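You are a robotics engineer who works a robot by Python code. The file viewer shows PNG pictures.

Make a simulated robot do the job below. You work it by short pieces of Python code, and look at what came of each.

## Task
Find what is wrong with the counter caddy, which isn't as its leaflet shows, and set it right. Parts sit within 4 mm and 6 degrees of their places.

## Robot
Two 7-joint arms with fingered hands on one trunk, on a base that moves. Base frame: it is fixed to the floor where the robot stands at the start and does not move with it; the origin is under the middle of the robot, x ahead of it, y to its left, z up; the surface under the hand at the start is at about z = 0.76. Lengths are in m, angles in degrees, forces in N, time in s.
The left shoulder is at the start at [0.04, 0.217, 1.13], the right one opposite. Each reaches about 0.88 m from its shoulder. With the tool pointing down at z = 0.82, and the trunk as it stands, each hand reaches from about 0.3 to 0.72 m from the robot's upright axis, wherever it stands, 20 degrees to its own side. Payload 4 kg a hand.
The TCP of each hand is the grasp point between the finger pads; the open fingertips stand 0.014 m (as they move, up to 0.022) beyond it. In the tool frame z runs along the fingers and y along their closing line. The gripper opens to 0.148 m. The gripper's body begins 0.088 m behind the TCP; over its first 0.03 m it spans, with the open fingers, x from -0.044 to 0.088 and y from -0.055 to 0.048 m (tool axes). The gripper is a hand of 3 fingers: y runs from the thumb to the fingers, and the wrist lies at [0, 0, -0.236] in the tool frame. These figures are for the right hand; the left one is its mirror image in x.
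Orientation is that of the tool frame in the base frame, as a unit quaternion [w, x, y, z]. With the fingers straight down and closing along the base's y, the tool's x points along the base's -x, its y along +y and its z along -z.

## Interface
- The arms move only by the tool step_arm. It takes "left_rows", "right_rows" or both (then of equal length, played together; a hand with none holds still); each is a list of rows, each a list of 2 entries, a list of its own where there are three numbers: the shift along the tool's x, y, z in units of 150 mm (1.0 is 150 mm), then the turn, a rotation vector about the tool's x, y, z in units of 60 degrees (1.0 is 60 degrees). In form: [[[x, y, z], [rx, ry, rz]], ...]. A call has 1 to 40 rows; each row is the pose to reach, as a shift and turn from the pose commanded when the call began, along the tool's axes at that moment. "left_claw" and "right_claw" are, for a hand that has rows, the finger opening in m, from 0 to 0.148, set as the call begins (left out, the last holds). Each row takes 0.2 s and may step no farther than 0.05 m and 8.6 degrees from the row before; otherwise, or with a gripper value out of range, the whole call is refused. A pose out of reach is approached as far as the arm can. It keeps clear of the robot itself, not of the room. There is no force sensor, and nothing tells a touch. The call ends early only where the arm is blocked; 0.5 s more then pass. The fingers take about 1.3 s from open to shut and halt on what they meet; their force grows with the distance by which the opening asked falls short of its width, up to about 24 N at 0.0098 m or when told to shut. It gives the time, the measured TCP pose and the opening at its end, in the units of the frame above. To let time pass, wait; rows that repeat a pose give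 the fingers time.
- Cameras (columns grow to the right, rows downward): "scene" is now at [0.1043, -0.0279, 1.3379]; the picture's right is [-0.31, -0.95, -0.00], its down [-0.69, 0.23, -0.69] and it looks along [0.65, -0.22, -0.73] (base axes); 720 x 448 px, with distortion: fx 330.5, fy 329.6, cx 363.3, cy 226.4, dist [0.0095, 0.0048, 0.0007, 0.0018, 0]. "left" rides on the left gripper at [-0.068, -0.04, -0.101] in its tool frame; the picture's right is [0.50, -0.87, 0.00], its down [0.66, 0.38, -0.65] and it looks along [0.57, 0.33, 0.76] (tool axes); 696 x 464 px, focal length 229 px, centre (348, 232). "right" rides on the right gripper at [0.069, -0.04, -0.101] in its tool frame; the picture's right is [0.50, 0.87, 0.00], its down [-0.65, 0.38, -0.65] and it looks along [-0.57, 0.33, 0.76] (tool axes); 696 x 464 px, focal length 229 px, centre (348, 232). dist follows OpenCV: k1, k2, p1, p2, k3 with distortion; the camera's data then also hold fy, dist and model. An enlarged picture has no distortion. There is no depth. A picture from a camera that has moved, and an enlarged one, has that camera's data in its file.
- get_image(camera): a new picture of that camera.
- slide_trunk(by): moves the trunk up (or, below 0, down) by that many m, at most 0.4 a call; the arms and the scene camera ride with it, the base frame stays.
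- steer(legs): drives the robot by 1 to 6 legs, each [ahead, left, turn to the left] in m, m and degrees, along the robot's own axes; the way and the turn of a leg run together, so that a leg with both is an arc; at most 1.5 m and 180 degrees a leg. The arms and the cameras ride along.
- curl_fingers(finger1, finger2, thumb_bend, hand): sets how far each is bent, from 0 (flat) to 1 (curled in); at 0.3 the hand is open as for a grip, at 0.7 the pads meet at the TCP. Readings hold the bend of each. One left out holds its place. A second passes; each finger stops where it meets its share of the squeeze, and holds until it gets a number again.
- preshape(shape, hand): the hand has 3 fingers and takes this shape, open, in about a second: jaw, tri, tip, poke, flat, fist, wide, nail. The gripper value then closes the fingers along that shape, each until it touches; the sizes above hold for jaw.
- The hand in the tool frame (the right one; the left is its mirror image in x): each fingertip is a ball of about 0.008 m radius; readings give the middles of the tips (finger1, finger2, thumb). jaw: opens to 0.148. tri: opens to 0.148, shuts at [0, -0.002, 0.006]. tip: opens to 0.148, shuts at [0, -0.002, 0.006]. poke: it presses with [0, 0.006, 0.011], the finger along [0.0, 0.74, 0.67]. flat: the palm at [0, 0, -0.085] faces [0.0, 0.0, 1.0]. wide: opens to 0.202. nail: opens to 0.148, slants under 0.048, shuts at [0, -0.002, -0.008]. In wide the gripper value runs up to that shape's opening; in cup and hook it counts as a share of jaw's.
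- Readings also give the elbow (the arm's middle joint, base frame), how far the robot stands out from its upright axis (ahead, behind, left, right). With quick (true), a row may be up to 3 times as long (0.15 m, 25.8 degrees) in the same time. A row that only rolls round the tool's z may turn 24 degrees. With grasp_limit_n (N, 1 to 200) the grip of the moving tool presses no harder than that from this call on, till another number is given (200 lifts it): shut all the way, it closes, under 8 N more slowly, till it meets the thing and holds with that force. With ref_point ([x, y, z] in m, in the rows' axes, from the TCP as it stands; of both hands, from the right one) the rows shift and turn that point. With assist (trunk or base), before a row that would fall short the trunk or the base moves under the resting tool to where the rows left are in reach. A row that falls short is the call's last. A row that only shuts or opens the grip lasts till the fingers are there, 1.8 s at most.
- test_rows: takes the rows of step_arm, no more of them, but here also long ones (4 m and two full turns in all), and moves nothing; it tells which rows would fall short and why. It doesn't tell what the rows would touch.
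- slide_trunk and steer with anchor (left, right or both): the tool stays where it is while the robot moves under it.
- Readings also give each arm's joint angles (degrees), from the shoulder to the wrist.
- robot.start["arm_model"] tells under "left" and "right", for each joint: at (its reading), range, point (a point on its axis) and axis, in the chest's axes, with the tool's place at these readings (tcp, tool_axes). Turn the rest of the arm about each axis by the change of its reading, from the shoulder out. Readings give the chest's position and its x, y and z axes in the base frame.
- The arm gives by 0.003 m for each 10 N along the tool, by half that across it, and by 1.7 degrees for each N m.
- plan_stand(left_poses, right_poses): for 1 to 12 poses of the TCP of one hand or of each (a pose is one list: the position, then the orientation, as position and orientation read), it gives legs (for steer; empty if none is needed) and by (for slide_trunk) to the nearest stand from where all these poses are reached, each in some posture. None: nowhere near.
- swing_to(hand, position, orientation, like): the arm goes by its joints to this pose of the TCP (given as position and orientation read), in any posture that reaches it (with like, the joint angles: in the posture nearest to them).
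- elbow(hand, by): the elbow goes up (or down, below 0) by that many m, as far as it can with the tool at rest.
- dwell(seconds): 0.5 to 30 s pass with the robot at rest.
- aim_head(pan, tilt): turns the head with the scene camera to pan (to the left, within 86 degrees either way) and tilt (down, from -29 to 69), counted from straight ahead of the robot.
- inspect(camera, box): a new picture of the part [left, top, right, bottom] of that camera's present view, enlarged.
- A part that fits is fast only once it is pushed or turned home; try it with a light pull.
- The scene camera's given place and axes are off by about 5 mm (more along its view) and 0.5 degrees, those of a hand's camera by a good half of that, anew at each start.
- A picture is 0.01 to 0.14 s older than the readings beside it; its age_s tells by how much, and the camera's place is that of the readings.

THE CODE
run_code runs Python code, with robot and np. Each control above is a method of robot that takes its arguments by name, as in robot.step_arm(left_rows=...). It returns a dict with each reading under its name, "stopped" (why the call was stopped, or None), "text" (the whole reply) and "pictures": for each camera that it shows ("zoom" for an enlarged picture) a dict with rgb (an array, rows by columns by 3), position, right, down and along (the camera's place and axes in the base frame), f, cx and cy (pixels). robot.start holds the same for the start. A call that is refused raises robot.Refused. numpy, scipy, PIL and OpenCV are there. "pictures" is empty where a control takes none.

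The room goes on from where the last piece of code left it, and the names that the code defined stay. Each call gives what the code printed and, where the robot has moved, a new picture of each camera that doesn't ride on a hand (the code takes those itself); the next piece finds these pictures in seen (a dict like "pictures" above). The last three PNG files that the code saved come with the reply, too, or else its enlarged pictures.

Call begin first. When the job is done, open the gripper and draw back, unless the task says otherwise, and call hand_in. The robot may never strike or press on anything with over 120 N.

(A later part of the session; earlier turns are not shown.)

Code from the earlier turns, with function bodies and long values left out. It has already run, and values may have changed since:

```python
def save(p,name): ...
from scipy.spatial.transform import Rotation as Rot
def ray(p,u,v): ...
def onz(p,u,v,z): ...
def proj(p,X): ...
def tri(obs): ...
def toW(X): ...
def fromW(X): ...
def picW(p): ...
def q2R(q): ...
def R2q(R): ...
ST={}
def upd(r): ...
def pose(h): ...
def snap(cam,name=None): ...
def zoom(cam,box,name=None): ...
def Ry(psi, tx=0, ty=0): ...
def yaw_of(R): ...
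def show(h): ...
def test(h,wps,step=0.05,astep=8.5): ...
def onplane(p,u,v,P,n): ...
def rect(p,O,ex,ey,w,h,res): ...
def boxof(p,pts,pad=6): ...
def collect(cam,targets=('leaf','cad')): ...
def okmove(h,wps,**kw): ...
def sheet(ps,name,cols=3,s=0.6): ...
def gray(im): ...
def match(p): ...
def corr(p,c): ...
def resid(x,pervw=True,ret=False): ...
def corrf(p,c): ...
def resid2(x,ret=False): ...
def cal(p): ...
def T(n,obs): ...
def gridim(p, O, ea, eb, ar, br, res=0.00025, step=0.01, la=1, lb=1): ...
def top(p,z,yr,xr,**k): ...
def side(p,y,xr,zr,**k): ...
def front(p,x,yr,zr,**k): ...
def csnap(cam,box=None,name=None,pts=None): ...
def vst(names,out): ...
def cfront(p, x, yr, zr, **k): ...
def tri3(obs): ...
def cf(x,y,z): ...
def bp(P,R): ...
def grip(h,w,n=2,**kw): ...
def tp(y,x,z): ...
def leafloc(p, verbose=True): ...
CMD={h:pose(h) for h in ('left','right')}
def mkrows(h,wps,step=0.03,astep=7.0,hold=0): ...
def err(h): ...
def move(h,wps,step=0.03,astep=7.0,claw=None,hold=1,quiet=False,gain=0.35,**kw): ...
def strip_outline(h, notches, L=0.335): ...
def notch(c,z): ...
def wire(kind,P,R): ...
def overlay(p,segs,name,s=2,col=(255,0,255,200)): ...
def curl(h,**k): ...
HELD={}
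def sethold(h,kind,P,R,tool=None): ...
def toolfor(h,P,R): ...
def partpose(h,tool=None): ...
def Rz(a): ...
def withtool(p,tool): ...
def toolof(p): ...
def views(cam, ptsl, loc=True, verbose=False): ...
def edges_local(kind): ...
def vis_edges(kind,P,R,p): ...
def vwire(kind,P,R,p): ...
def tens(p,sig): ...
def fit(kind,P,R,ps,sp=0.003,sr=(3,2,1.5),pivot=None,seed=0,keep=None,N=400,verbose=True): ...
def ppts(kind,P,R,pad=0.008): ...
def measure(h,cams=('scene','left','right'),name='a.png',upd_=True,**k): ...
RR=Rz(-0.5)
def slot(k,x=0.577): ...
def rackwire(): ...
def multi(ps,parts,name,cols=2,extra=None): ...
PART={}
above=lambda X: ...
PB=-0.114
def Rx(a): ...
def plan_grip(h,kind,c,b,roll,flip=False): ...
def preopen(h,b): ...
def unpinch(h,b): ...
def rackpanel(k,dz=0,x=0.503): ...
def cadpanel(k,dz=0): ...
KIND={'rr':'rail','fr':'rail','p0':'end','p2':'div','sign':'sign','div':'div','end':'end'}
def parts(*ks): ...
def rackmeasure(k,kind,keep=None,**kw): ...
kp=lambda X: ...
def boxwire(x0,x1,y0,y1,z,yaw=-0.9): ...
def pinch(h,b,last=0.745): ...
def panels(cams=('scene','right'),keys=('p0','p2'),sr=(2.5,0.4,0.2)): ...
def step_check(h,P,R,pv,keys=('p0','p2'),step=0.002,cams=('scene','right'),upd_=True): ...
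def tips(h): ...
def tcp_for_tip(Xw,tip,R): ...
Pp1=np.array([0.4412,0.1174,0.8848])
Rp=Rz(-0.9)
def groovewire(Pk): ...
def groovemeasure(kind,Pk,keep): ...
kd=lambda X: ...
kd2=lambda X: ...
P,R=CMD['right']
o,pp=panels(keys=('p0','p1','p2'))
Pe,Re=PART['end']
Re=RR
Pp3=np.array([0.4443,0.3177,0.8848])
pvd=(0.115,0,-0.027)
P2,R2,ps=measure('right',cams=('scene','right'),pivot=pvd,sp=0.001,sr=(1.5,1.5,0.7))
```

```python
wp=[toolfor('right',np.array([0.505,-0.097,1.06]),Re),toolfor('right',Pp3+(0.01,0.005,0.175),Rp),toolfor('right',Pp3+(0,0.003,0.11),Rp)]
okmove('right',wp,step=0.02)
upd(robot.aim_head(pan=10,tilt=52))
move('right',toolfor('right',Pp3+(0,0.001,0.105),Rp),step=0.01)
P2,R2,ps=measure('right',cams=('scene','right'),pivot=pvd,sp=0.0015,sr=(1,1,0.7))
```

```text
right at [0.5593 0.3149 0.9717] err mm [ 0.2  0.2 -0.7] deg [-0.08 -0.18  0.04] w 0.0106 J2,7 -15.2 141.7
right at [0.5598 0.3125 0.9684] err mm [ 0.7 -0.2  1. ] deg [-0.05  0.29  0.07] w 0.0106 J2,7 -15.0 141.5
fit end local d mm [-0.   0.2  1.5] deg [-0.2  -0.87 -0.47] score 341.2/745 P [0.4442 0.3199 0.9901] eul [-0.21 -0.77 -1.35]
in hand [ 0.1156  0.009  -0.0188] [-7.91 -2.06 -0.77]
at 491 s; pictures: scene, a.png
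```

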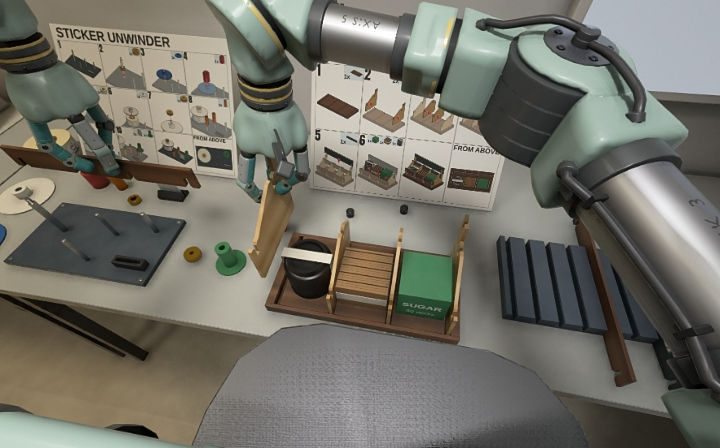

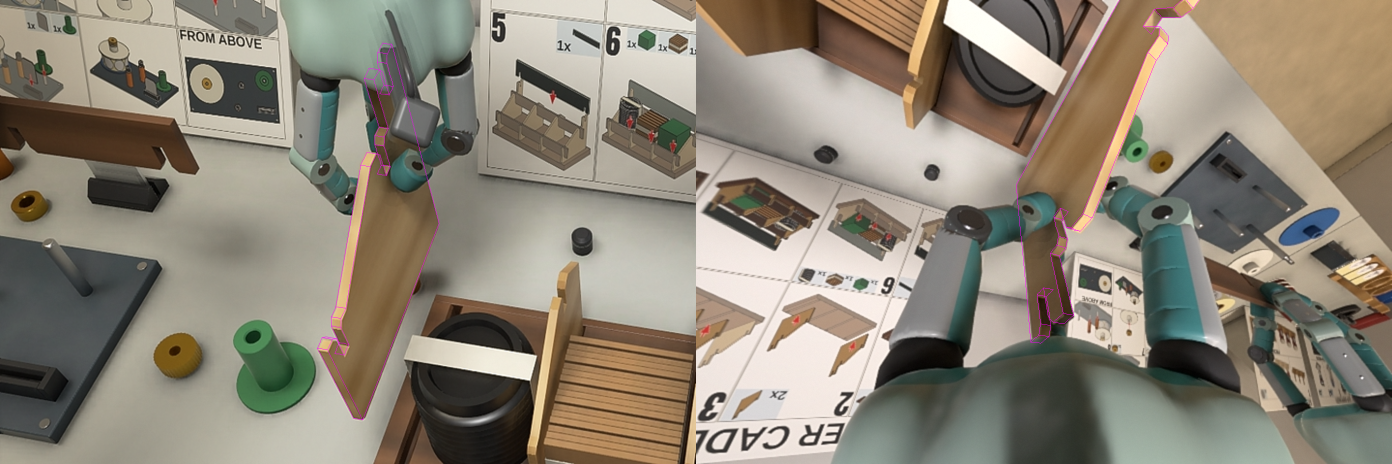

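```python
move('right',toolfor('right',Pp3+(0,0.001,0.10),Rp),step=0.004,astep=1,gain=0.1)
move('right',toolfor('right',Pp3+(0,0.0005,0.05),Rp),step=0.004,gain=0.1)
P2,R2,ps=measure('right',cams=('scene','right'),pivot=pvd,sp=0.001,sr=(0.7,1,0.5),name=None)
move('right',toolfor('right',Pp3+(0,0,0.017),Rp),step=0.004,gain=0.1)
P2,R2,ps=groovemeasure('end',Pp3,None)
```

```text
right at [0.5579 0.3128 0.9605] err mm [-1.3  0.3 -0.4] deg [-0.14  0.    0.09] w 0.0106 J2,7 -14.9 141.2
right at [0.5583 0.312  0.9102] err mm [-0.9  0.  -0.7] deg [-0.25 -0.02  0.11] w 0.0106 J2,7 -14.6 143.1
fit end local d mm [ 0.1 -0.2 -0.9] deg [-0.1  -0.23  0.14] score 330.1/748 P [0.4442 0.3177 0.9334] eul [-0.12 -0.23 -0.74]
in hand [ 0.1156  0.0083 -0.0176] [-8.01 -2.28 -0.62]
right at [0.5597 0.3117 0.8787] err mm [ 0.7  0.1 -0.1] deg [ 0.22 -0.2  -0.36] w 0.0106 J2,7 -14.3 144.6
scene n 82 dpos [-0.1768  0.1014 -0.7098] drot [ 0.0313 -0.0003  0.0033] rms 0.10332742697952356
right n 38 dpos [ 0.4682  0.8802 -0.1369] drot [ 0.012  -0.0108  0.0824] rms 0.16301295418354142
fit end local d mm [ 0.3  0.8 -0. ] deg [ 0.33  0.05 -0.16] score 428.1/998 P [0.4447 0.3188 0.9018] eul [ 0.36  0.03 -1.09]
bottom corners [0.4446 0.3195 0.7878] [0.5936 0.3166 0.7877] want [0.4443 0.3177] [0.5933 0.3154]
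at 497 s; pictures: scene, a.png
```

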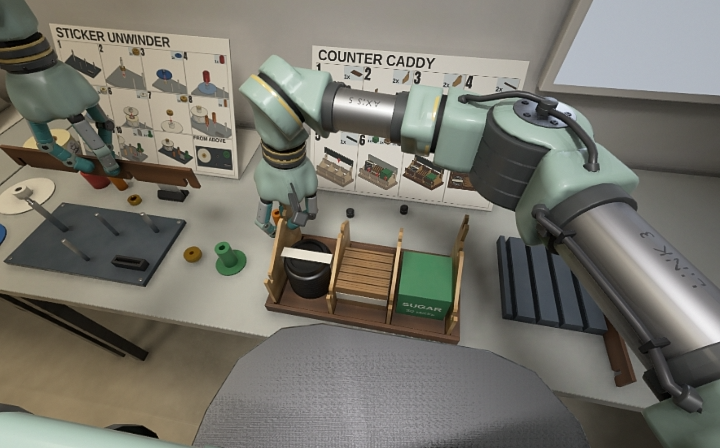

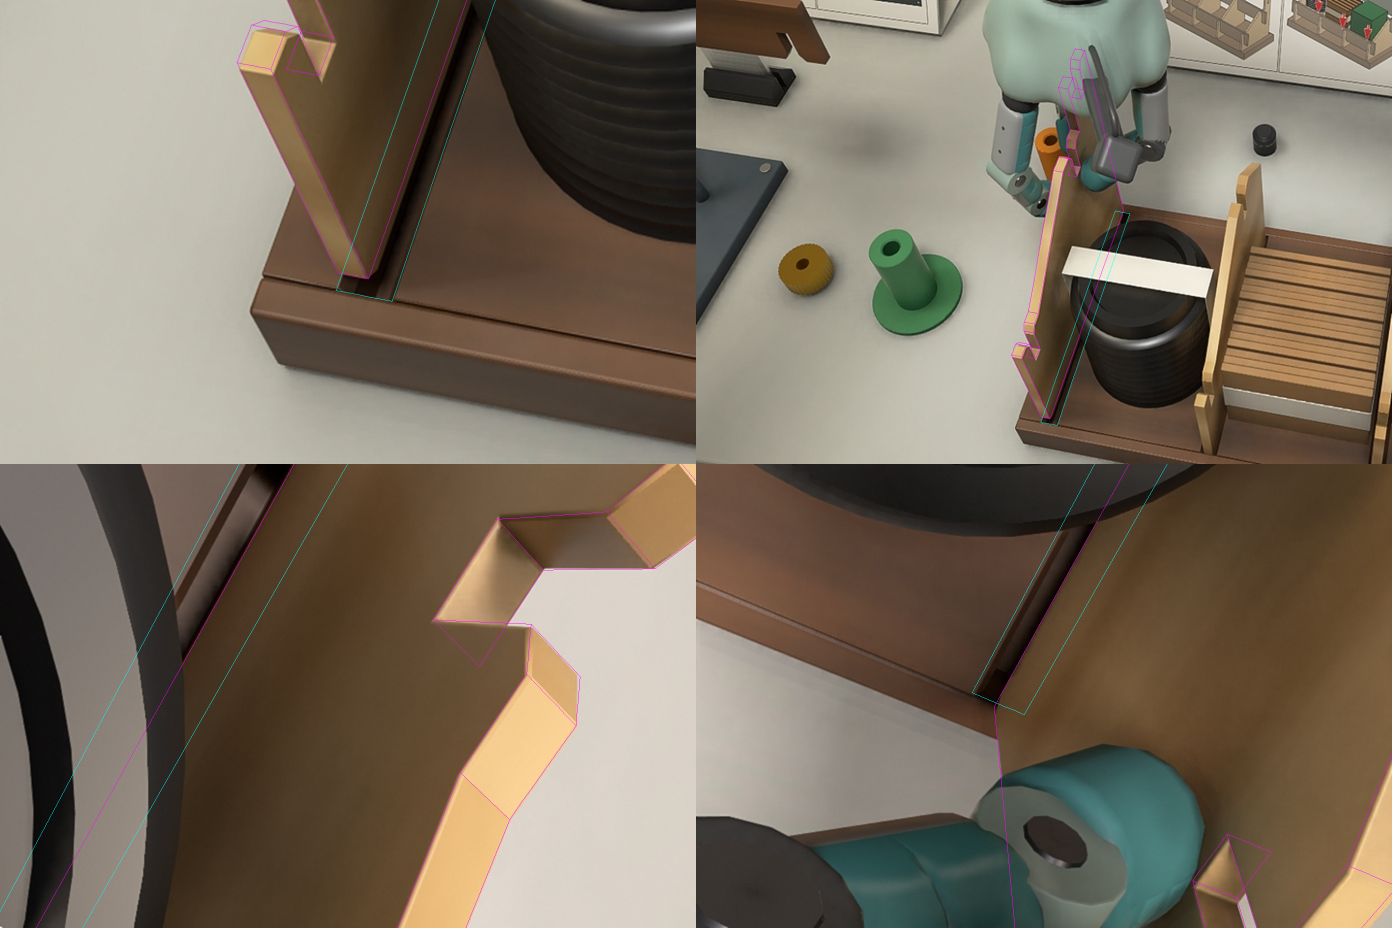

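```python
P,R=CMD['right']
move('right',(P+(-0.0002,-0.0014,-0.001),R),step=0.001,gain=0)
P,R=CMD['right']
move('right',(P+(0,0,-0.009),R),step=0.001,gain=0)
P,R=partpose('right')
sc=views('scene',[[(x,y,z) for x in (0.43,0.48) for y in (0.29,0.34) for z in (0.78,0.88)],ppts('end',P,R)])
hc=views('right',[None,ppts('end',P,R)])
Ph,Rh=fit('end',P,R,hc+sc,keep=above,sp=0.001,sr=(1,1.5,0.5),pivot=pvd)
multi([sc[0],hc[1]],[('end',Ph,Rh)],'a.png',extra=groovewire(Pp3))
```

```text
right at [0.559  0.3109 0.8774] err mm [ 0.1  0.6 -0.4] deg [ 0.09 -0.21 -0.21] w 0.0106 J2,7 -14.0 144.8
right at [0.5592 0.31   0.8685] err mm [ 0.2 -0.3 -0.3] deg [ 0.07 -0.09 -0.32] w 0.0106 J2,7 -14.0 144.9
fit end local d mm [-0.2 -0.1  1.5] deg [ 1.51 -1.05 -0.14] score 524.3/1137 P [0.4435 0.3159 0.8911] eul [ 1.53 -1.06 -1.09]
at 499 s; pictures: scene, a.png
```

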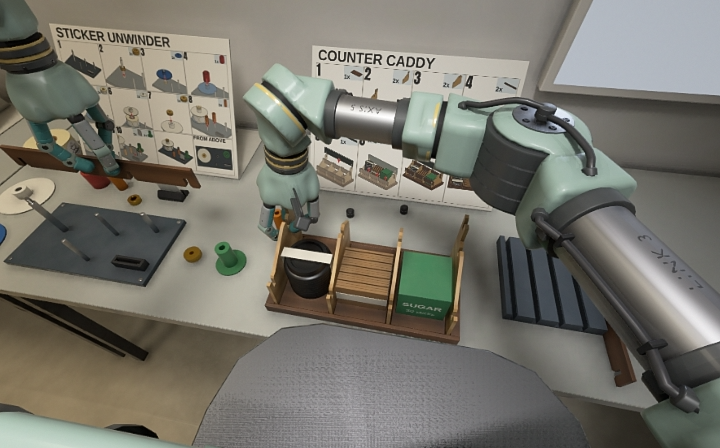

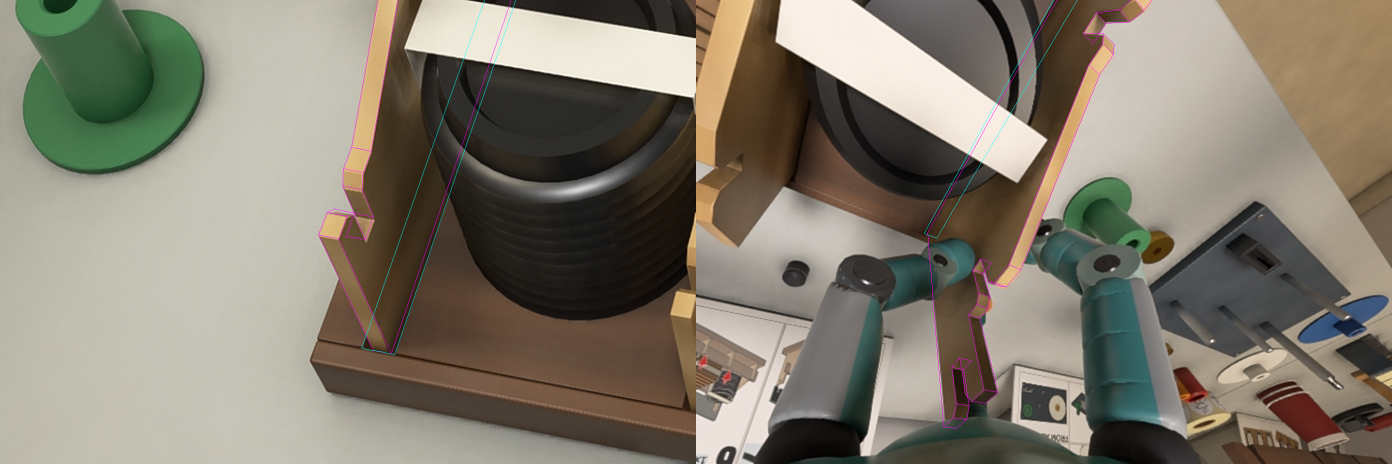

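```python
sethold('right','end',Ph,Rh)
P,R=CMD['right']
move('right',(P+(-0.0003,0.0018,0),R),step=0.001,gain=0)
def fitpanel():
    P,R=partpose('right')
    sc=views('scene',[[(x,y,z) for x in (0.43,0.48) for y in (0.29,0.34) for z in (0.78,0.88)],ppts('end',P,R)])
    hc=views('right',[None,ppts('end',P,R)])
    Ph,Rh=fit('end',P,R,hc+sc,keep=above,sp=0.001,sr=(1,1,0.5),pivot=pvd)
    print('   bottom',Ph+Rh@(0,0,PB),Ph+Rh@(0.149,0,PB)); return Ph,Rh,sc,hc
Ph,Rh,sc,hc=fitpanel()
P,R=CMD['right']
move('right',(P+(0,0,-0.005),R),step=0.001,gain=0)
Ph,Rh,sc,hc=fitpanel()
multi([sc[0],hc[1]],[('end',Ph,Rh)],'a.png',extra=groovewire(Pp3))
```

```text
right at [0.5587 0.3117 0.8683] err mm [ 0.  -0.4 -0.5] deg [ 0.07 -0.09 -0.32] w 0.0106 J2,7 -14.3 144.9
fit end local d mm [-0.3 -0.3  0.1] deg [-0.69  0.09  0.07] score 527.6/1140 P [0.443  0.3176 0.8914] eul [ 0.84 -0.98 -1.02]
   bottom [0.4449 0.3192 0.7774] [0.5939 0.3166 0.7799]
right at [0.5601 0.3112 0.8639] err mm [ 1.4 -0.9  0.1] deg [ 0.07 -0.09 -0.32] w 0.0106 J2,7 -14.3 144.9
fit end local d mm [ 0.1 -0.5  0.3] deg [-0.57 -0.15 -0.03] score 519.8/1131 P [0.4432 0.3175 0.8861] eul [ 0.97 -1.22 -1.13]
   bottom [0.4456 0.3194 0.7722] [0.5946 0.3165 0.7753]
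at 501 s; pictures: scene, a.png
```

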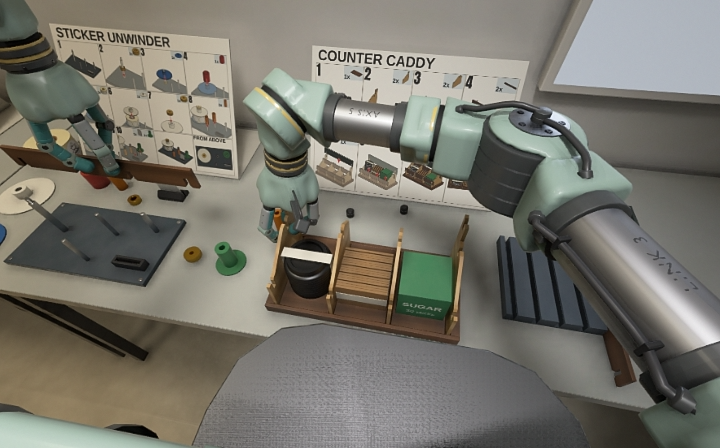

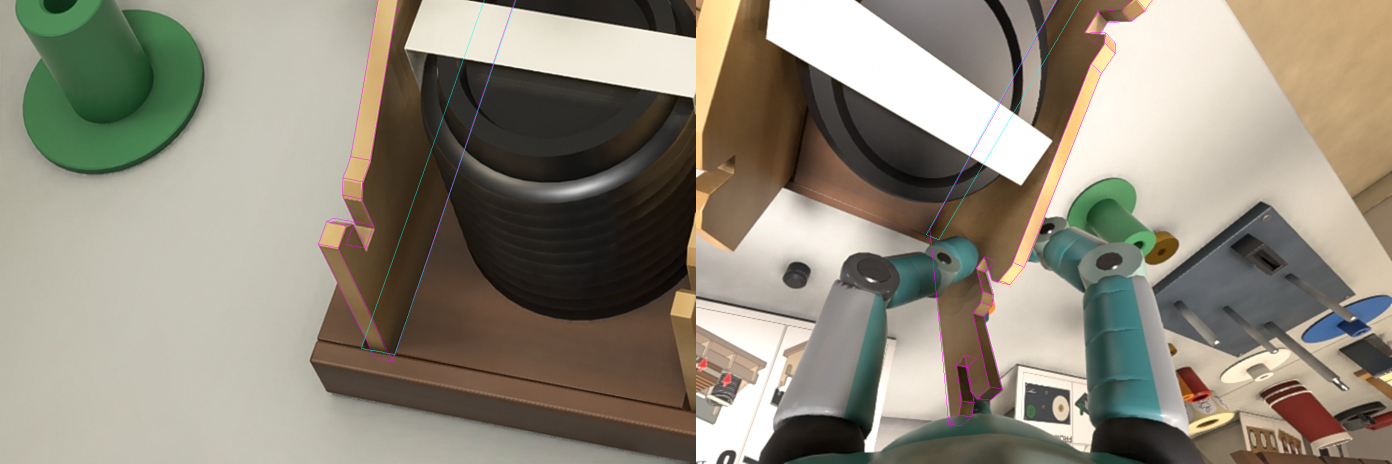

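```python
P,R=CMD['right']
move('right',(P+(0.0003,0.0008,-0.003),R),step=0.001,gain=0)
curl('right',finger1=0.56,finger2=0.56,thumb_bend=0.665); curl('right',thumb_bend=0.63)
P,R=CMD['right']
move('right',[(P+(0,0.003,0.001),R),(P+(0,0.003,0.085),R)],step=0.005)
move('right',[((0.56,0.30,1.02),Ry(10)),((0.53,0.14,1.0),Ry(55,15,0))],step=0.02)
KIND['p3']='end'; PART['p3']=(Pp3,Rp)
o,pp=panels(keys=('p3','p2'))
multi([pp[0][0],pp[1][0]],[(KIND[k],)+o[k] for k in o],'a.png')
```

```text
right at [0.5589 0.313  0.8608] err mm [-0.1  0.1  0. ] deg [ 0.07 -0.09 -0.32] w 0.0105 J2,7 -14.6 144.8
right w 0.0278 [[0.0292, 0.0172, 0.0055], [-0.0288, 0.0176, 0.006], [0.0, -0.0149, 0.006]] [0.56, 0.56, 0.66]
right w 0.0332 [[0.0292, 0.0172, 0.0055], [-0.0288, 0.0176, 0.006], [0.0006, -0.0206, 0.0061]] [0.56, 0.56, 0.63]
right at [0.559  0.3139 0.9455] err mm [ 0.  -2.  -0.3] deg [ 0.07 -0.09 -0.32] w 0.0332 J2,7 -15.1 142.3
right at [0.5301 0.1394 0.9992] err mm [ 0.1 -0.6 -0.8] deg [-0.05 -0.12  0.2 ] w 0.0332 J2,7 17.4 98.7
fit end local d mm [-0.4  0.   0.9] deg [0.11 0.17 0.02] score 314.6/710 P [0.4443 0.3175 0.8859] eul [ 0.11  0.17 -0.88]
fit div local d mm [-0.3 -0.5  0.9] deg [0.   0.06 0.08] score 309.8/587 P [0.4422 0.217  0.8857] eul [ 0.02 -0.05 -0.85]
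at 512 s; pictures: scene, a.png
```

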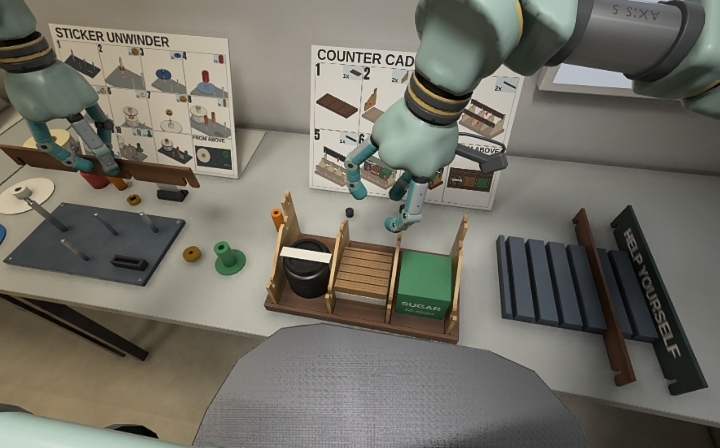

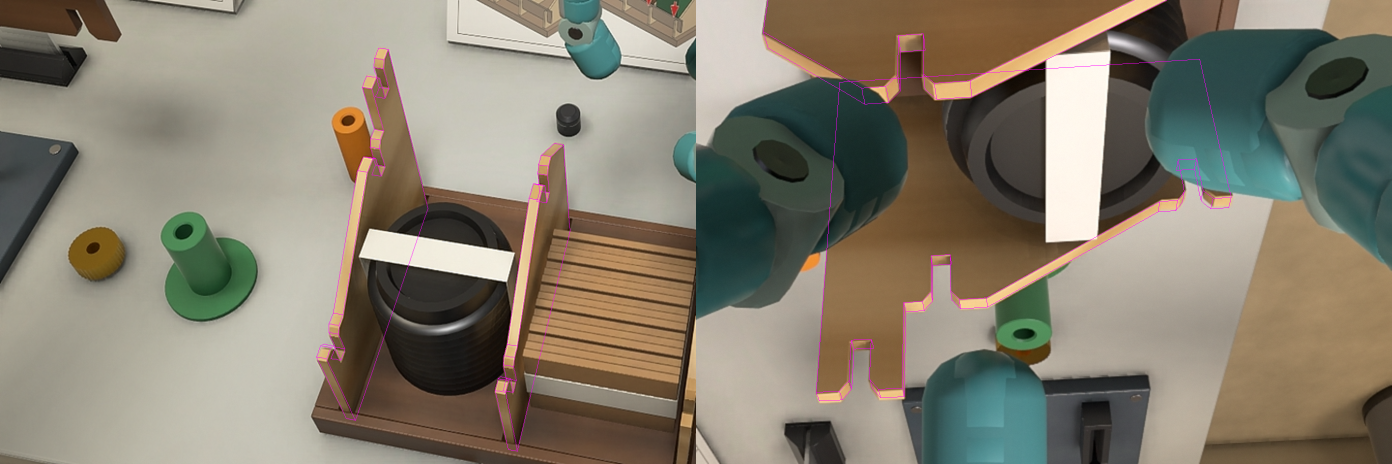

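```python
PART['p3']=o['p3']
move('right',((0.50,-0.20,1.0),Ry(60,25,0)),step=0.03,claw=0.148,quiet=True)
upd(robot.aim_head(pan=0,tilt=52))
o,pp=panels(keys=('p0','p1','p2','p3'),sr=(1,0.3,0.2))
for k in o: PART[k]=o[k]; print(k,'front notch',o[k][0]+o[k][1]@(0.013,0,-0.059))
Pfr=np.array([0.4550,0.1675,0.8455]); RCf=Rz(89.13)
okmove('left',[toolfor('left',np.array([0.48,0.20,0.99]),RCf),toolfor('left',Pfr+(0,0,0.09),RCf)],step=0.02)
move('left',toolfor('left',Pfr+(0,0,0.06),RCf),step=0.01)
pv=(-0.009,0,-0.010)
P2,R2,ps=measure('left',pivot=pv,sp=0.0015,sr=(2,1,0.5),name=None)
multi(ps[:3:2],[('rail',P2,R2)],'a.png')
```

```text
fit end local d mm [-0.2  0.2  0.2] deg [0.17 0.03 0.08] score 350.8/709 P [0.4396 0.0169 0.885 ] eul [ 0.    0.17 -0.81]
fit div local d mm [-0.6 -0.1 -0.7] deg [-0.16  0.05 -0.01] score 281.5/586 P [0.4409 0.1178 0.8846] eul [-0.08 -0.03 -0.97]
fit div local d mm [0.7 0.1 0.3] deg [ 0.13 -0.38 -0.15] score 306.3/587 P [0.4423 0.2177 0.8846] eul [ 0.15 -0.48 -1.08]
fit end local d mm [-0.5  0.1 -0.3] deg [-0.05  0.22 -0.09] score 342.6/710 P [0.4442 0.3178 0.886 ] eul [ 0.06  0.39 -0.97]
p0 front notch [0.4524 0.0167 0.826 ]
p1 front notch [0.454  0.1175 0.8256]
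p2 front notch [0.4558 0.2176 0.8257]
p3 front notch [0.4568 0.3176 0.8269]
left at [0.4596 0.1583 0.9321] err mm [-0.2  0.8  1.3] deg [-0.18 -0.14  0.11] w 0.0107 J2,7 24.3 70.0
left at [0.4593 0.1581 0.9004] err mm [-0.4  0.6 -0.4] deg [-0.18 -0.14  0.11] w 0.0107 J2,7 24.1 71.3
fit rail local d mm [ 0.3 -0.6  0.4] deg [1.18 0.43 0.55] score 449.9/984 P [0.4556 0.1681 0.9057] eul [ 1.13  0.49 89.72]
in hand [-0.0103  0.0045 -0.0047] [-3.35  0.23  0.4 ]
at 525 s; pictures: scene, a.png
```

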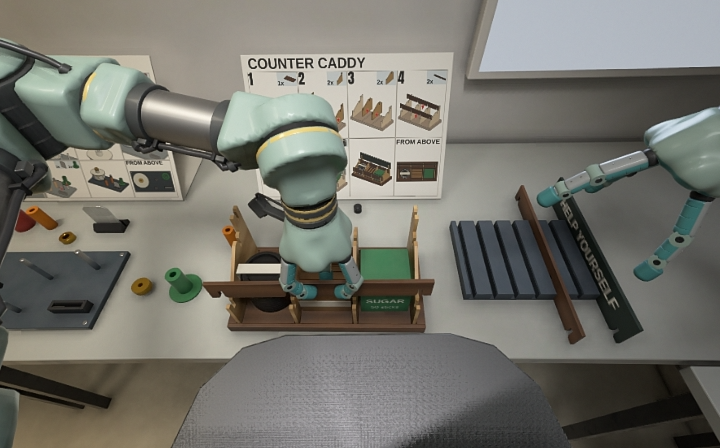

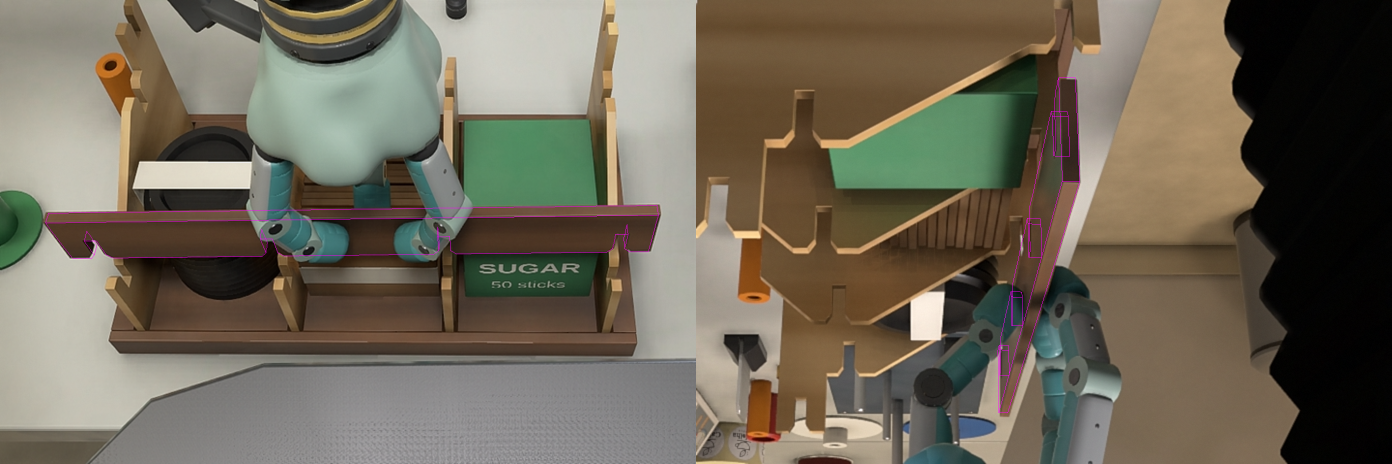

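```python
Pfr=np.array([0.4548,0.1674,0.8457]); RCf=Rz(89.16)
def stage(h,P,R,pv,cams=('scene','left','right'),upd_=True,step=0.003):
    move(h,toolfor(h,P,R),step=step,astep=1,gain=0.0,quiet=True)
    return measure(h,cams=cams,pivot=pv,sp=0.001,sr=(1.2,0.5,0.4),name=None,upd_=upd_)
P2,R2,ps=stage('left',Pfr+(0,0,0.056),RCf,pv)
P2,R2,ps=stage('left',Pfr+(0,0,0.044),RCf,pv)
P2,R2,ps=stage('left',Pfr+(0,0,0.033),RCf,pv)
multi(ps[:3:2],[('rail',P2,R2)]+parts('p0','p1','p2','p3'),'a.png')
```

```text
fit rail local d mm [-0.5 -0.1  1. ] deg [ 0.59 -0.28 -0.28] score 463.7/984 P [0.455  0.1668 0.9027] eul [ 0.59 -0.28 88.88]
in hand [-0.0098  0.0043 -0.0058] [-2.77 -0.06  0.12]
fit rail local d mm [ 0.5  1.3 -0.1] deg [-0.39  0.04  0.09] score 436.7/984 P [0.4534 0.1679 0.8896] eul [-0.39  0.04 89.25]
in hand [-0.0103  0.0057 -0.0056] [-3.16 -0.02  0.21]
fit rail local d mm [-0.5 -0.8 -0.9] deg [0.05 0.06 0.08] score 465.0/984 P [0.4556 0.1669 0.8778] eul [ 0.05  0.06 89.24]
in hand [-0.0098  0.0048 -0.0048] [-3.11  0.05  0.29]
at 528 s; pictures: scene, a.png
```

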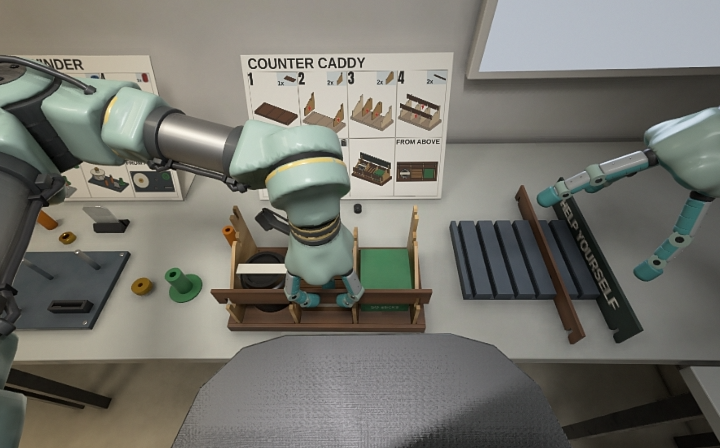

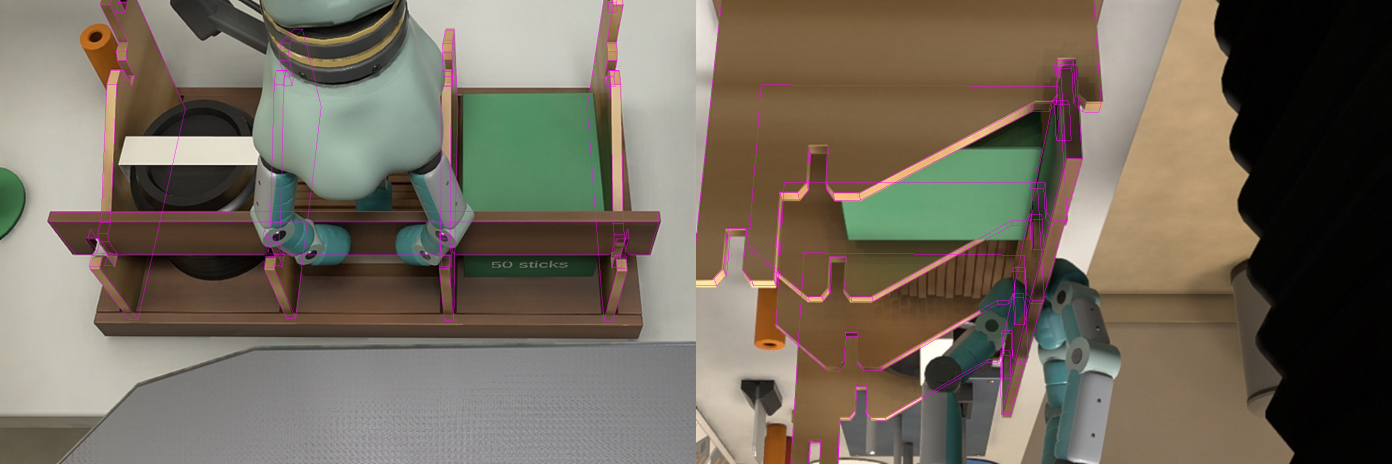

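```python
P,R=toolfor('left',Pfr+(0.0003,0,0.0205),RCf)
print([ (P+R@np.array(t)).round(4) for t in ST['left_fingertips']])
P2,R2,ps=stage('left',Pfr+(0.0003,0,0.0205),RCf,pv,step=0.002,upd_=False)
if abs(P2[1]-Pfr[1])<0.0018 and np.abs(Rot.from_matrix(R2).as_euler('xyz',degrees=True)[:2]).max()<2.5:
    curl('left',finger1=0.595,finger2=0.595,thumb_bend=0.68); curl('left',thumb_bend=0.67)
    P,R=CMD['left']; move('left',(P+(0,0,0.03),R),step=0.005)
    ps=[views(c,[ppts('rail',Pfr,RCf)])[0] for c in ('scene','left','right')]
    P2,R2=fit('rail',Pfr+(0,0,0.003),RCf,ps,sp=0.004,sr=(1.5,1,0.3),pivot=(0,0,-0.02))
multi(ps[:3:2],[('rail',P2,R2)],'a.png')
```

```text
[array([0.4477, 0.1766, 0.8561]), array([0.448 , 0.1366, 0.856 ]), array([0.4635, 0.1566, 0.8555])]
fit rail local d mm [1.  0.6 0.6] deg [ 0.73  0.12 -0.02] score 421.2/984 P [0.4546 0.1685 0.8668] eul [ 0.73  0.12 89.14]
in hand [-0.0098  0.0048 -0.0048] [-3.11  0.05  0.29]
left w 0.0214 [[-0.0251, 0.0153, 0.006], [0.0253, 0.0136, 0.0064], [0.0, -0.0113, 0.0045]] [0.59, 0.59, 0.67]
left w 0.0218 [[-0.0244, 0.0149, 0.0058], [0.0253, 0.0136, 0.0064], [0.0, -0.0132, 0.0059]] [0.59, 0.59, 0.67]
left at [0.4572 0.1567 0.8915] err mm [-2.3 -0.8  0.3] deg [-0.06  0.2   0.18] w 0.0218 J2,7 23.5 72.5
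fit rail local d mm [-0.4  1.7 -3.9] deg [ 5.02  0.14 -0.31] score 379.4/981 P [0.4548 0.167  0.8447] eul [ 5.02  0.15 88.86]
at 533 s; pictures: scene, a.png
```

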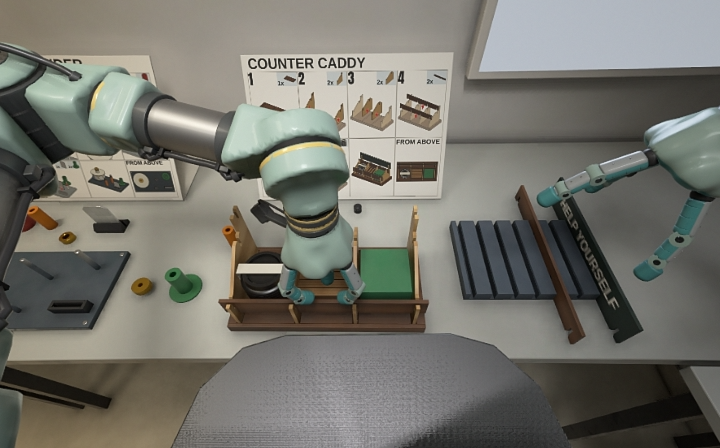

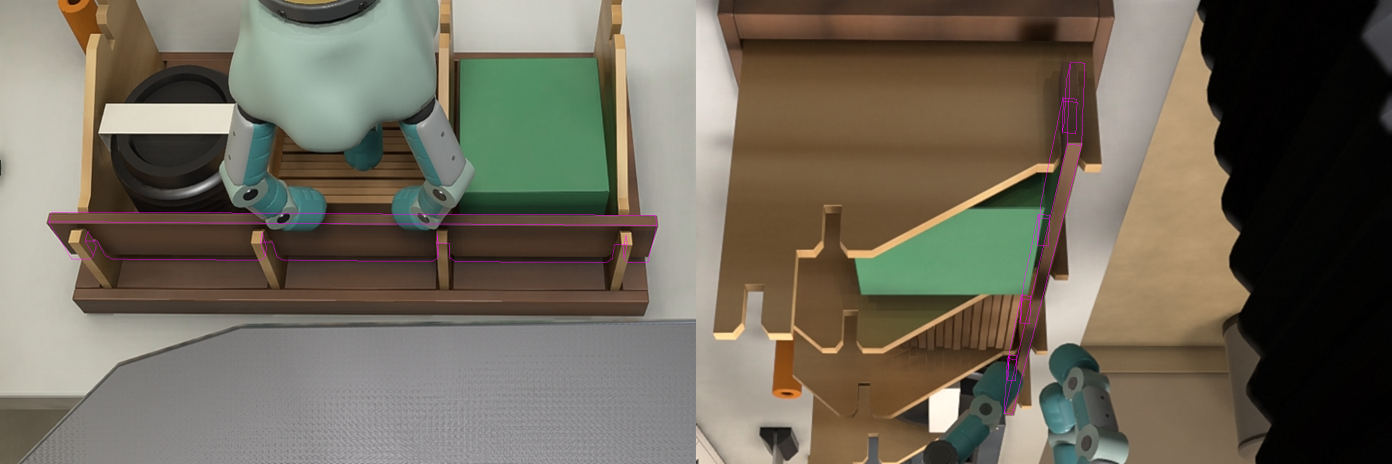

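```python
move('left',[((0.47,0.16,1.0),Ry(89)),((0.52,0.45,1.03),Ry(105,-15,0)),((0.55,0.49,0.99),Ry(120,-35,0))],step=0.03,quiet=True)
grip('left',0.148)
ps=[views(c,[ppts('rail',Pfr,RCf)])[0] for c in ('scene','left','right')]
PART['fr']=fit('rail',Pfr,RCf,ps,sp=0.001,sr=(1,0.3,0.2),pivot=(0,0,-0.02))
o,pp=panels(keys=('p0','p1','p2','p3'),cams=('scene','left','right'),sr=(1,0.3,0.2))
for k in o: PART[k]=o[k]; print(k,'rear notch',o[k][0]+o[k][1]@(0.1072,0,-0.02))
Pq=slot(5)+(-0.0005,0.0005,0.8055)
plan_grip('right','rail',(0,-0.009),0.625,-7)
move('right',toolfor('right',Pq+(0,0,0.12),RR),step=0.03,claw=0.04,grasp_limit_n=12)
curl('right',finger1=0.575,finger2=0.575,thumb_bend=0.665)
upd(robot.aim_head(pan=-20,tilt=52))
move('right',toolfor('right',Pq+(0,0,0.045),RR),step=0.015)
move('right',toolfor('right',Pq+(0,0,0.03),RR),step=0.01)
ps=views('scene',[ppts('rail',Pq,RR)])+views('right',[None])
PART['rr']=fit('rail',Pq,RR,ps,keep=kp,sp=0.0015,sr=(2,0.3,0.3),pivot=(0,0,-0.03))
multi(ps,parts('rr'),'a.png')
```

```text
left w 0.1475 [[-0.0715, 0.0416, 0.006], [0.0705, 0.0404, 0.0062], [0.0, -0.0827, 0.0056]] [0.3, 0.3, 0.3]
fit rail local d mm [ 0.3  0.2 -1.2] deg [-0.58  0.02 -0.26] score 464.8/1108 P [0.4544 0.1677 0.8445] eul [-0.58  0.02 88.9 ]
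fit end local d mm [0.2 0.1 0.2] deg [0.11 0.06 0.12] score 495.6/1055 P [0.4399 0.0166 0.8853] eul [ 0.11  0.23 -0.69]
fit div local d mm [1.7 0.1 0.2] deg [ 0.31 -0.39 -0.1 ] score 389.5/862 P [0.4419 0.1174 0.8842] eul [ 0.22 -0.42 -1.07]
fit div local d mm [ 0.6  0.4 -0.4] deg [-0.16  0.03 -0.08] score 395.2/869 P [0.4429 0.2185 0.8842] eul [-0.01 -0.45 -1.16]
fit end local d mm [ 1.2  0.8 -0.4] deg [ 0.16 -0.36 -0.12] score 495.5/1055 P [0.4447 0.3185 0.8851] eul [ 0.22  0.04 -1.09]
p0 rear notch [0.547  0.0154 0.8649]
p1 rear notch [0.5492 0.1155 0.865 ]
p2 rear notch [0.5503 0.2163 0.8651]
p3 rear notch [0.5519 0.3165 0.865 ]
right at [ 0.575  -0.2522  0.9203] err mm [-1.5  0.8 -1.7] deg [ 0.02  0.02 -0.1 ] w 0.0384 J2,7 65.4 96.3
right w 0.027 [[0.0288, 0.0162, 0.0059], [-0.0264, 0.0166, 0.0063], [0.0003, -0.016, 0.0065]] [0.57, 0.57, 0.66]
right at [ 0.577  -0.2513  0.8467] err mm [ 0.5  1.7 -0.3] deg [-0.    0.14 -0.09] w 0.0271 J2,7 64.7 100.1
right at [ 0.5776 -0.2535  0.8328] err mm [ 1.1 -0.5  0.8] deg [0.13 0.04 0.01] w 0.0271 J2,7 64.4 100.5
fit rail local d mm [-0.   0.6 -2. ] deg [ 0.76 -0.   -0.02] score 125.6/244 P [ 0.5765 -0.2485  0.8035] eul [ 0.76 -0.   -0.52]
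at 546 s; pictures: scene, a.png
```

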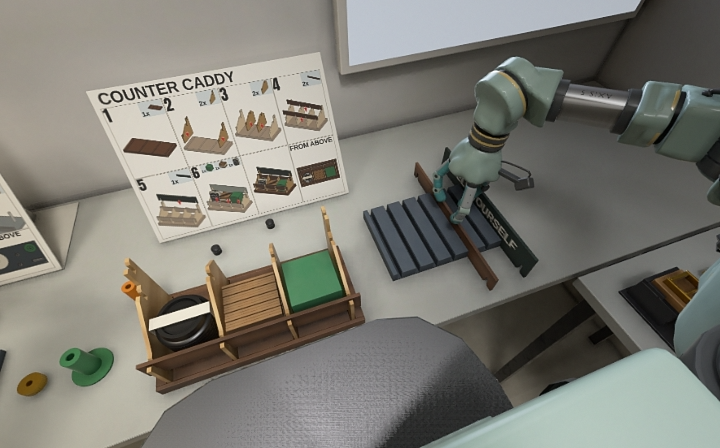

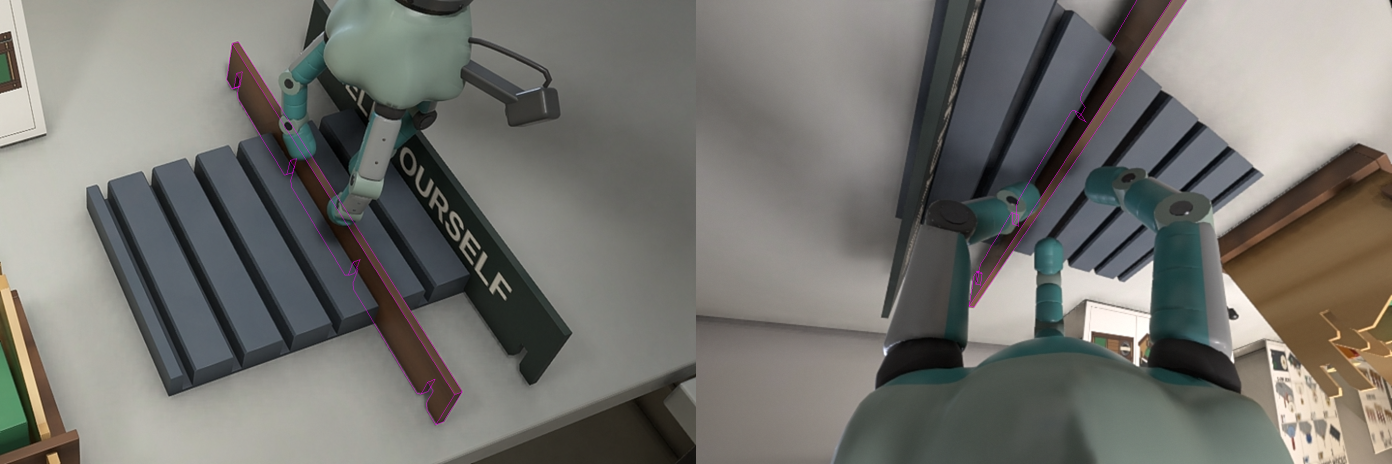

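```python
Pq=np.array([0.5765,-0.2486,0.8045])
plan_grip('right','rail',(0,-0.0085),0.625,-5)
move('right',toolfor('right',Pq+(0,0,0.012),RR),step=0.005,gain=0.25)
move('right',toolfor('right',Pq,RR),step=0.003,gain=0.1)
pinch('right',0.625,0.745)
move('right',toolfor('right',Pq+(0,0,0.008),RR),step=0.002,gain=0.0)
move('right',toolfor('right',Pq+(0,0,0.035),RR),step=0.004,gain=0.2)
P2,R2,ps=rackmeasure(5,'rail',sp=0.0015,sr=(4,1,0.5),pivot=(0,0,-0.0085)); sethold('right','rail',P2,R2); print(HELD['right'][1],ST['right_fingertips'])
multi([ps[1],ps[3]],[('rail',P2,R2)]+parts('sign'),'a.png')
```

```text
right at [ 0.5755 -0.2534  0.8131] err mm [-1.  -0.7 -0.6] deg [-0.08 -0.05 -0.19] w 0.0271 J2,7 63.4 102.7
right at [ 0.5758 -0.2529  0.8023] err mm [-0.7 -0.2  0.6] deg [-0.1   0.07 -0.19] w 0.0271 J2,7 63.0 103.0
right w 0.0112 [[0.0197, 0.0116, 0.0065], [-0.0199, 0.011, 0.0071], [0.0006, -0.0054, 0.0045]] [0.62, 0.61, 0.71]
right at [ 0.5763 -0.2527  0.8082] err mm [-0.2  0.  -1.5] deg [-0.08 -0.05 -0.19] w 0.0112 J2,7 63.2 102.7
right at [ 0.5765 -0.2524  0.8364] err mm [ 0.   0.3 -0.3] deg [-0.1   0.07 -0.19] w 0.0112 J2,7 63.8 101.5
fit rail local d mm [ 0.6  0.1 -1. ] deg [-0.97  0.03  0.28] score 551.0/1074 P [ 0.5771 -0.2483  0.8385] eul [-0.99  0.04 -0.26]
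[-0.0006  0.0045 -0.0015] [[0.0197, 0.0116, 0.0065], [-0.0199, 0.011, 0.0071], [0.0006, -0.0054, 0.0045]]
at 557 s; pictures: scene, a.png
```

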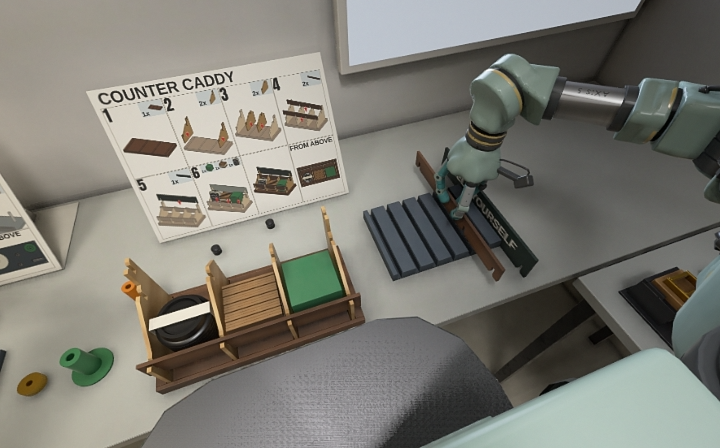

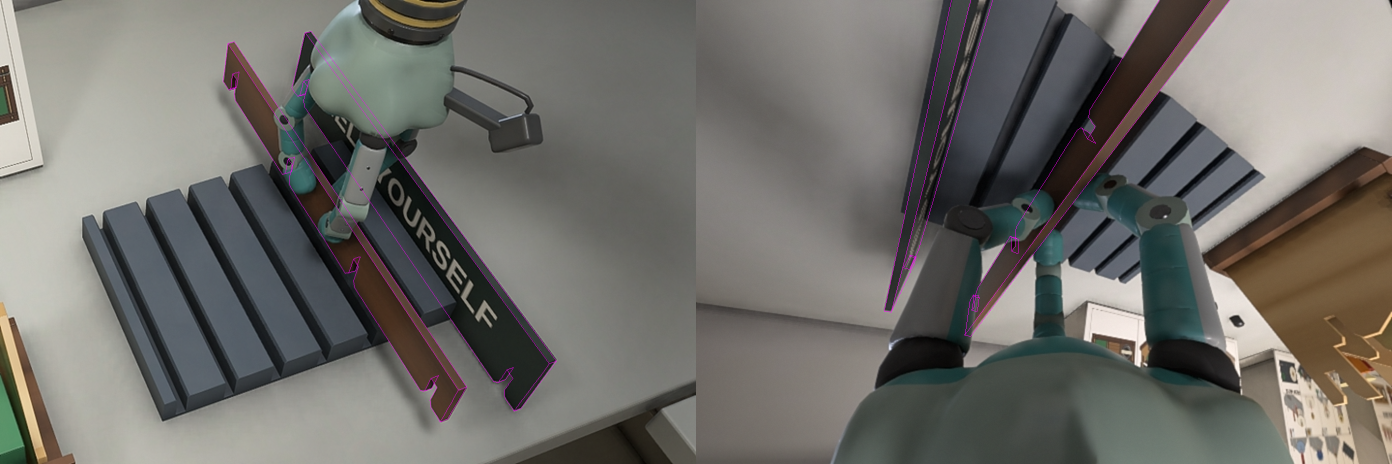

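```python
Prr=np.array([0.5496,0.1660,0.8850]); RCr=Rz(89.1)
move('right',toolfor('right',slot(5)+(0,0,0.99),RR),step=0.015,quiet=True)
okmove('right',[toolfor('right',np.array([0.57,-0.05,1.0]),Rz(60)),toolfor('right',Prr+(-0.002,0,0.11),RCr)],step=0.018,astep=4)
upd(robot.aim_head(pan=0,tilt=52))
move('right',toolfor('right',Prr+(0,0,0.085),RCr),step=0.01)
pv=(0,0,-0.008)
P2,R2,ps=measure('right',pivot=pv,sp=0.002,sr=(2,1,0.6),name=None)
move('right',toolfor('right',Prr+(0,0,0.06),RCr),step=0.005,astep=1,gain=0.2)
P2,R2,ps=stage('right',Prr+(0,0,0.052),RCr,pv)
P2,R2,ps=stage('right',Prr+(0,0,0.044),RCr,pv)
multi(ps[:2],[('rail',P2,R2)]+parts('p0','p1','p2','p3'),'a.png')
```

```text
right at [0.5541 0.1661 0.9925] err mm [ 2.2  0.8 -0.6] deg [ 0.   -0.24 -0.29] w 0.0112 J2,7 3.7 50.3
right at [0.5546 0.1642 0.9676] err mm [ 0.7 -1.1 -0.5] deg [-0.16 -0.11  0.29] w 0.0112 J2,7 4.0 50.6
fit rail local d mm [ 1.2 -0.9 -1.2] deg [-0.71 -0.01  0.11] score 522.0/994 P [0.5506 0.1668 0.9687] eul [-0.75  0.04 89.32]
in hand [-0.0018  0.0036 -0.0004] [-6.68  0.03  0.39]
right at [0.5515 0.1645 0.9447] err mm [-1.6  0.4  0.5] deg [ 0.09  0.38 -0.02] w 0.0112 J2,7 4.0 51.8
fit rail local d mm [ 1.9 -0.1  0.3] deg [ 0.03 -0.18 -0.13] score 482.1/993 P [0.5498 0.1678 0.9373] eul [ 0.03 -0.18 88.97]
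in hand [-0.0037  0.0035 -0.0007] [-6.65 -0.16  0.27]
fit rail local d mm [-0.7  0.6  1.1] deg [-0.21 -0.13 -0.12] score 484.6/994 P [0.549  0.1653 0.9301] eul [-0.21 -0.13 88.98]
in hand [-0.0029  0.0043 -0.0017] [-6.86 -0.29  0.16]
at 573 s; pictures: scene, a.png
```

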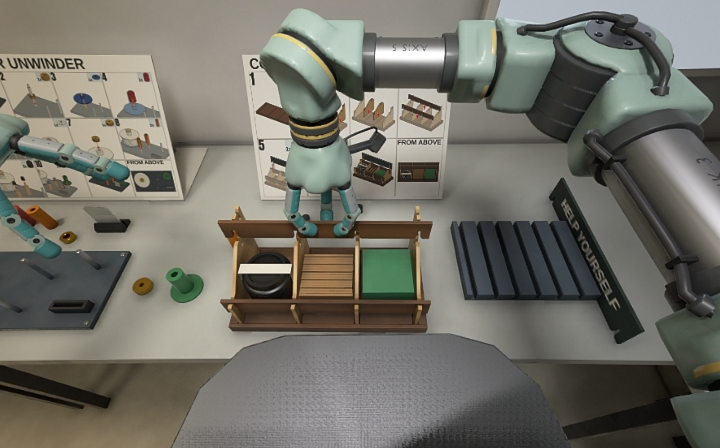

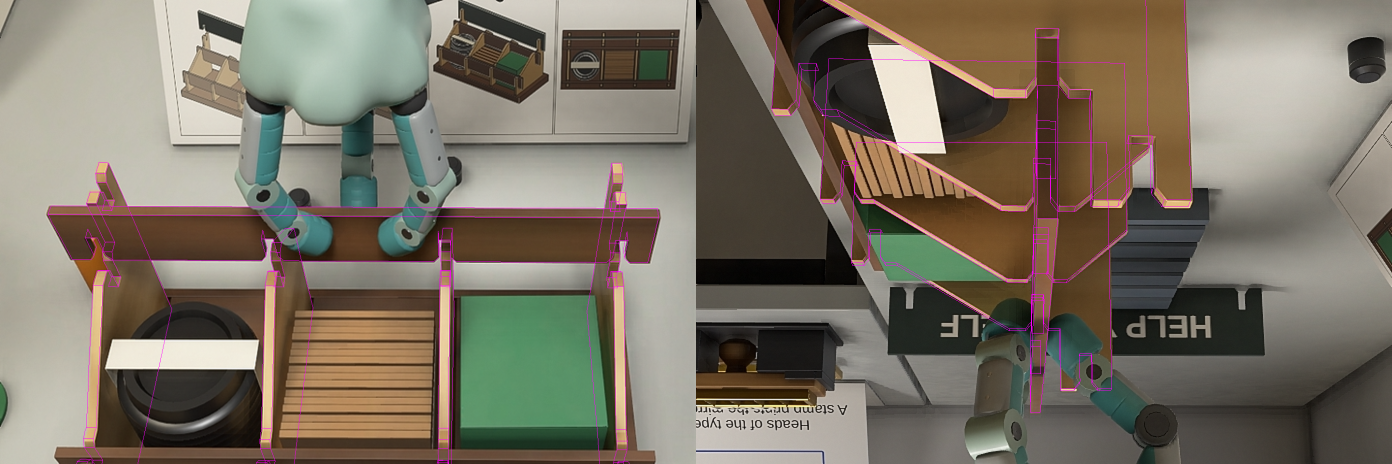

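```python
ok=True
for dz in (0.028,0.014,0.001):
    P2,R2,ps=stage('right',Prr+(0,0.0002,dz),RCr,pv,step=0.002,upd_=False)
    e=Rot.from_matrix(R2).as_euler('xyz',degrees=True)
    if abs(P2[2]-Prr[2]-dz)>0.003 or abs(e[1])>1.2 or abs(e[0])>4: ok=False; break
print(ok,ST['right_fingertips'])
multi(ps[:2],[('rail',P2,R2)],'a.png')
```

```text
fit rail local d mm [ 0.3  0.2 -0.6] deg [0.29 0.38 0.41] score 501.9/994 P [0.5495 0.1666 0.9124] eul [ 0.29  0.38 89.51]
in hand [-0.0029  0.0043 -0.0017] [-6.86 -0.29  0.16]
fit rail local d mm [ 0.1 -0.1 -0.8] deg [-0.59  0.74  0.11] score 475.0/994 P [0.5497 0.1664 0.8982] eul [-0.59  0.74 89.21]
in hand [-0.0029  0.0043 -0.0017] [-6.86 -0.29  0.16]
fit rail local d mm [ 0.8 -0.1 -1.2] deg [-0.51 -0.01  0.1 ] score 453.8/994 P [0.5497 0.167  0.8848] eul [-0.51 -0.01 89.2 ]
in hand [-0.0029  0.0043 -0.0017] [-6.86 -0.29  0.16]
True [[0.0197, 0.0116, 0.0065], [-0.0199, 0.011, 0.0071], [0.0006, -0.0054, 0.0045]]
at 579 s; pictures: scene, a.png
```

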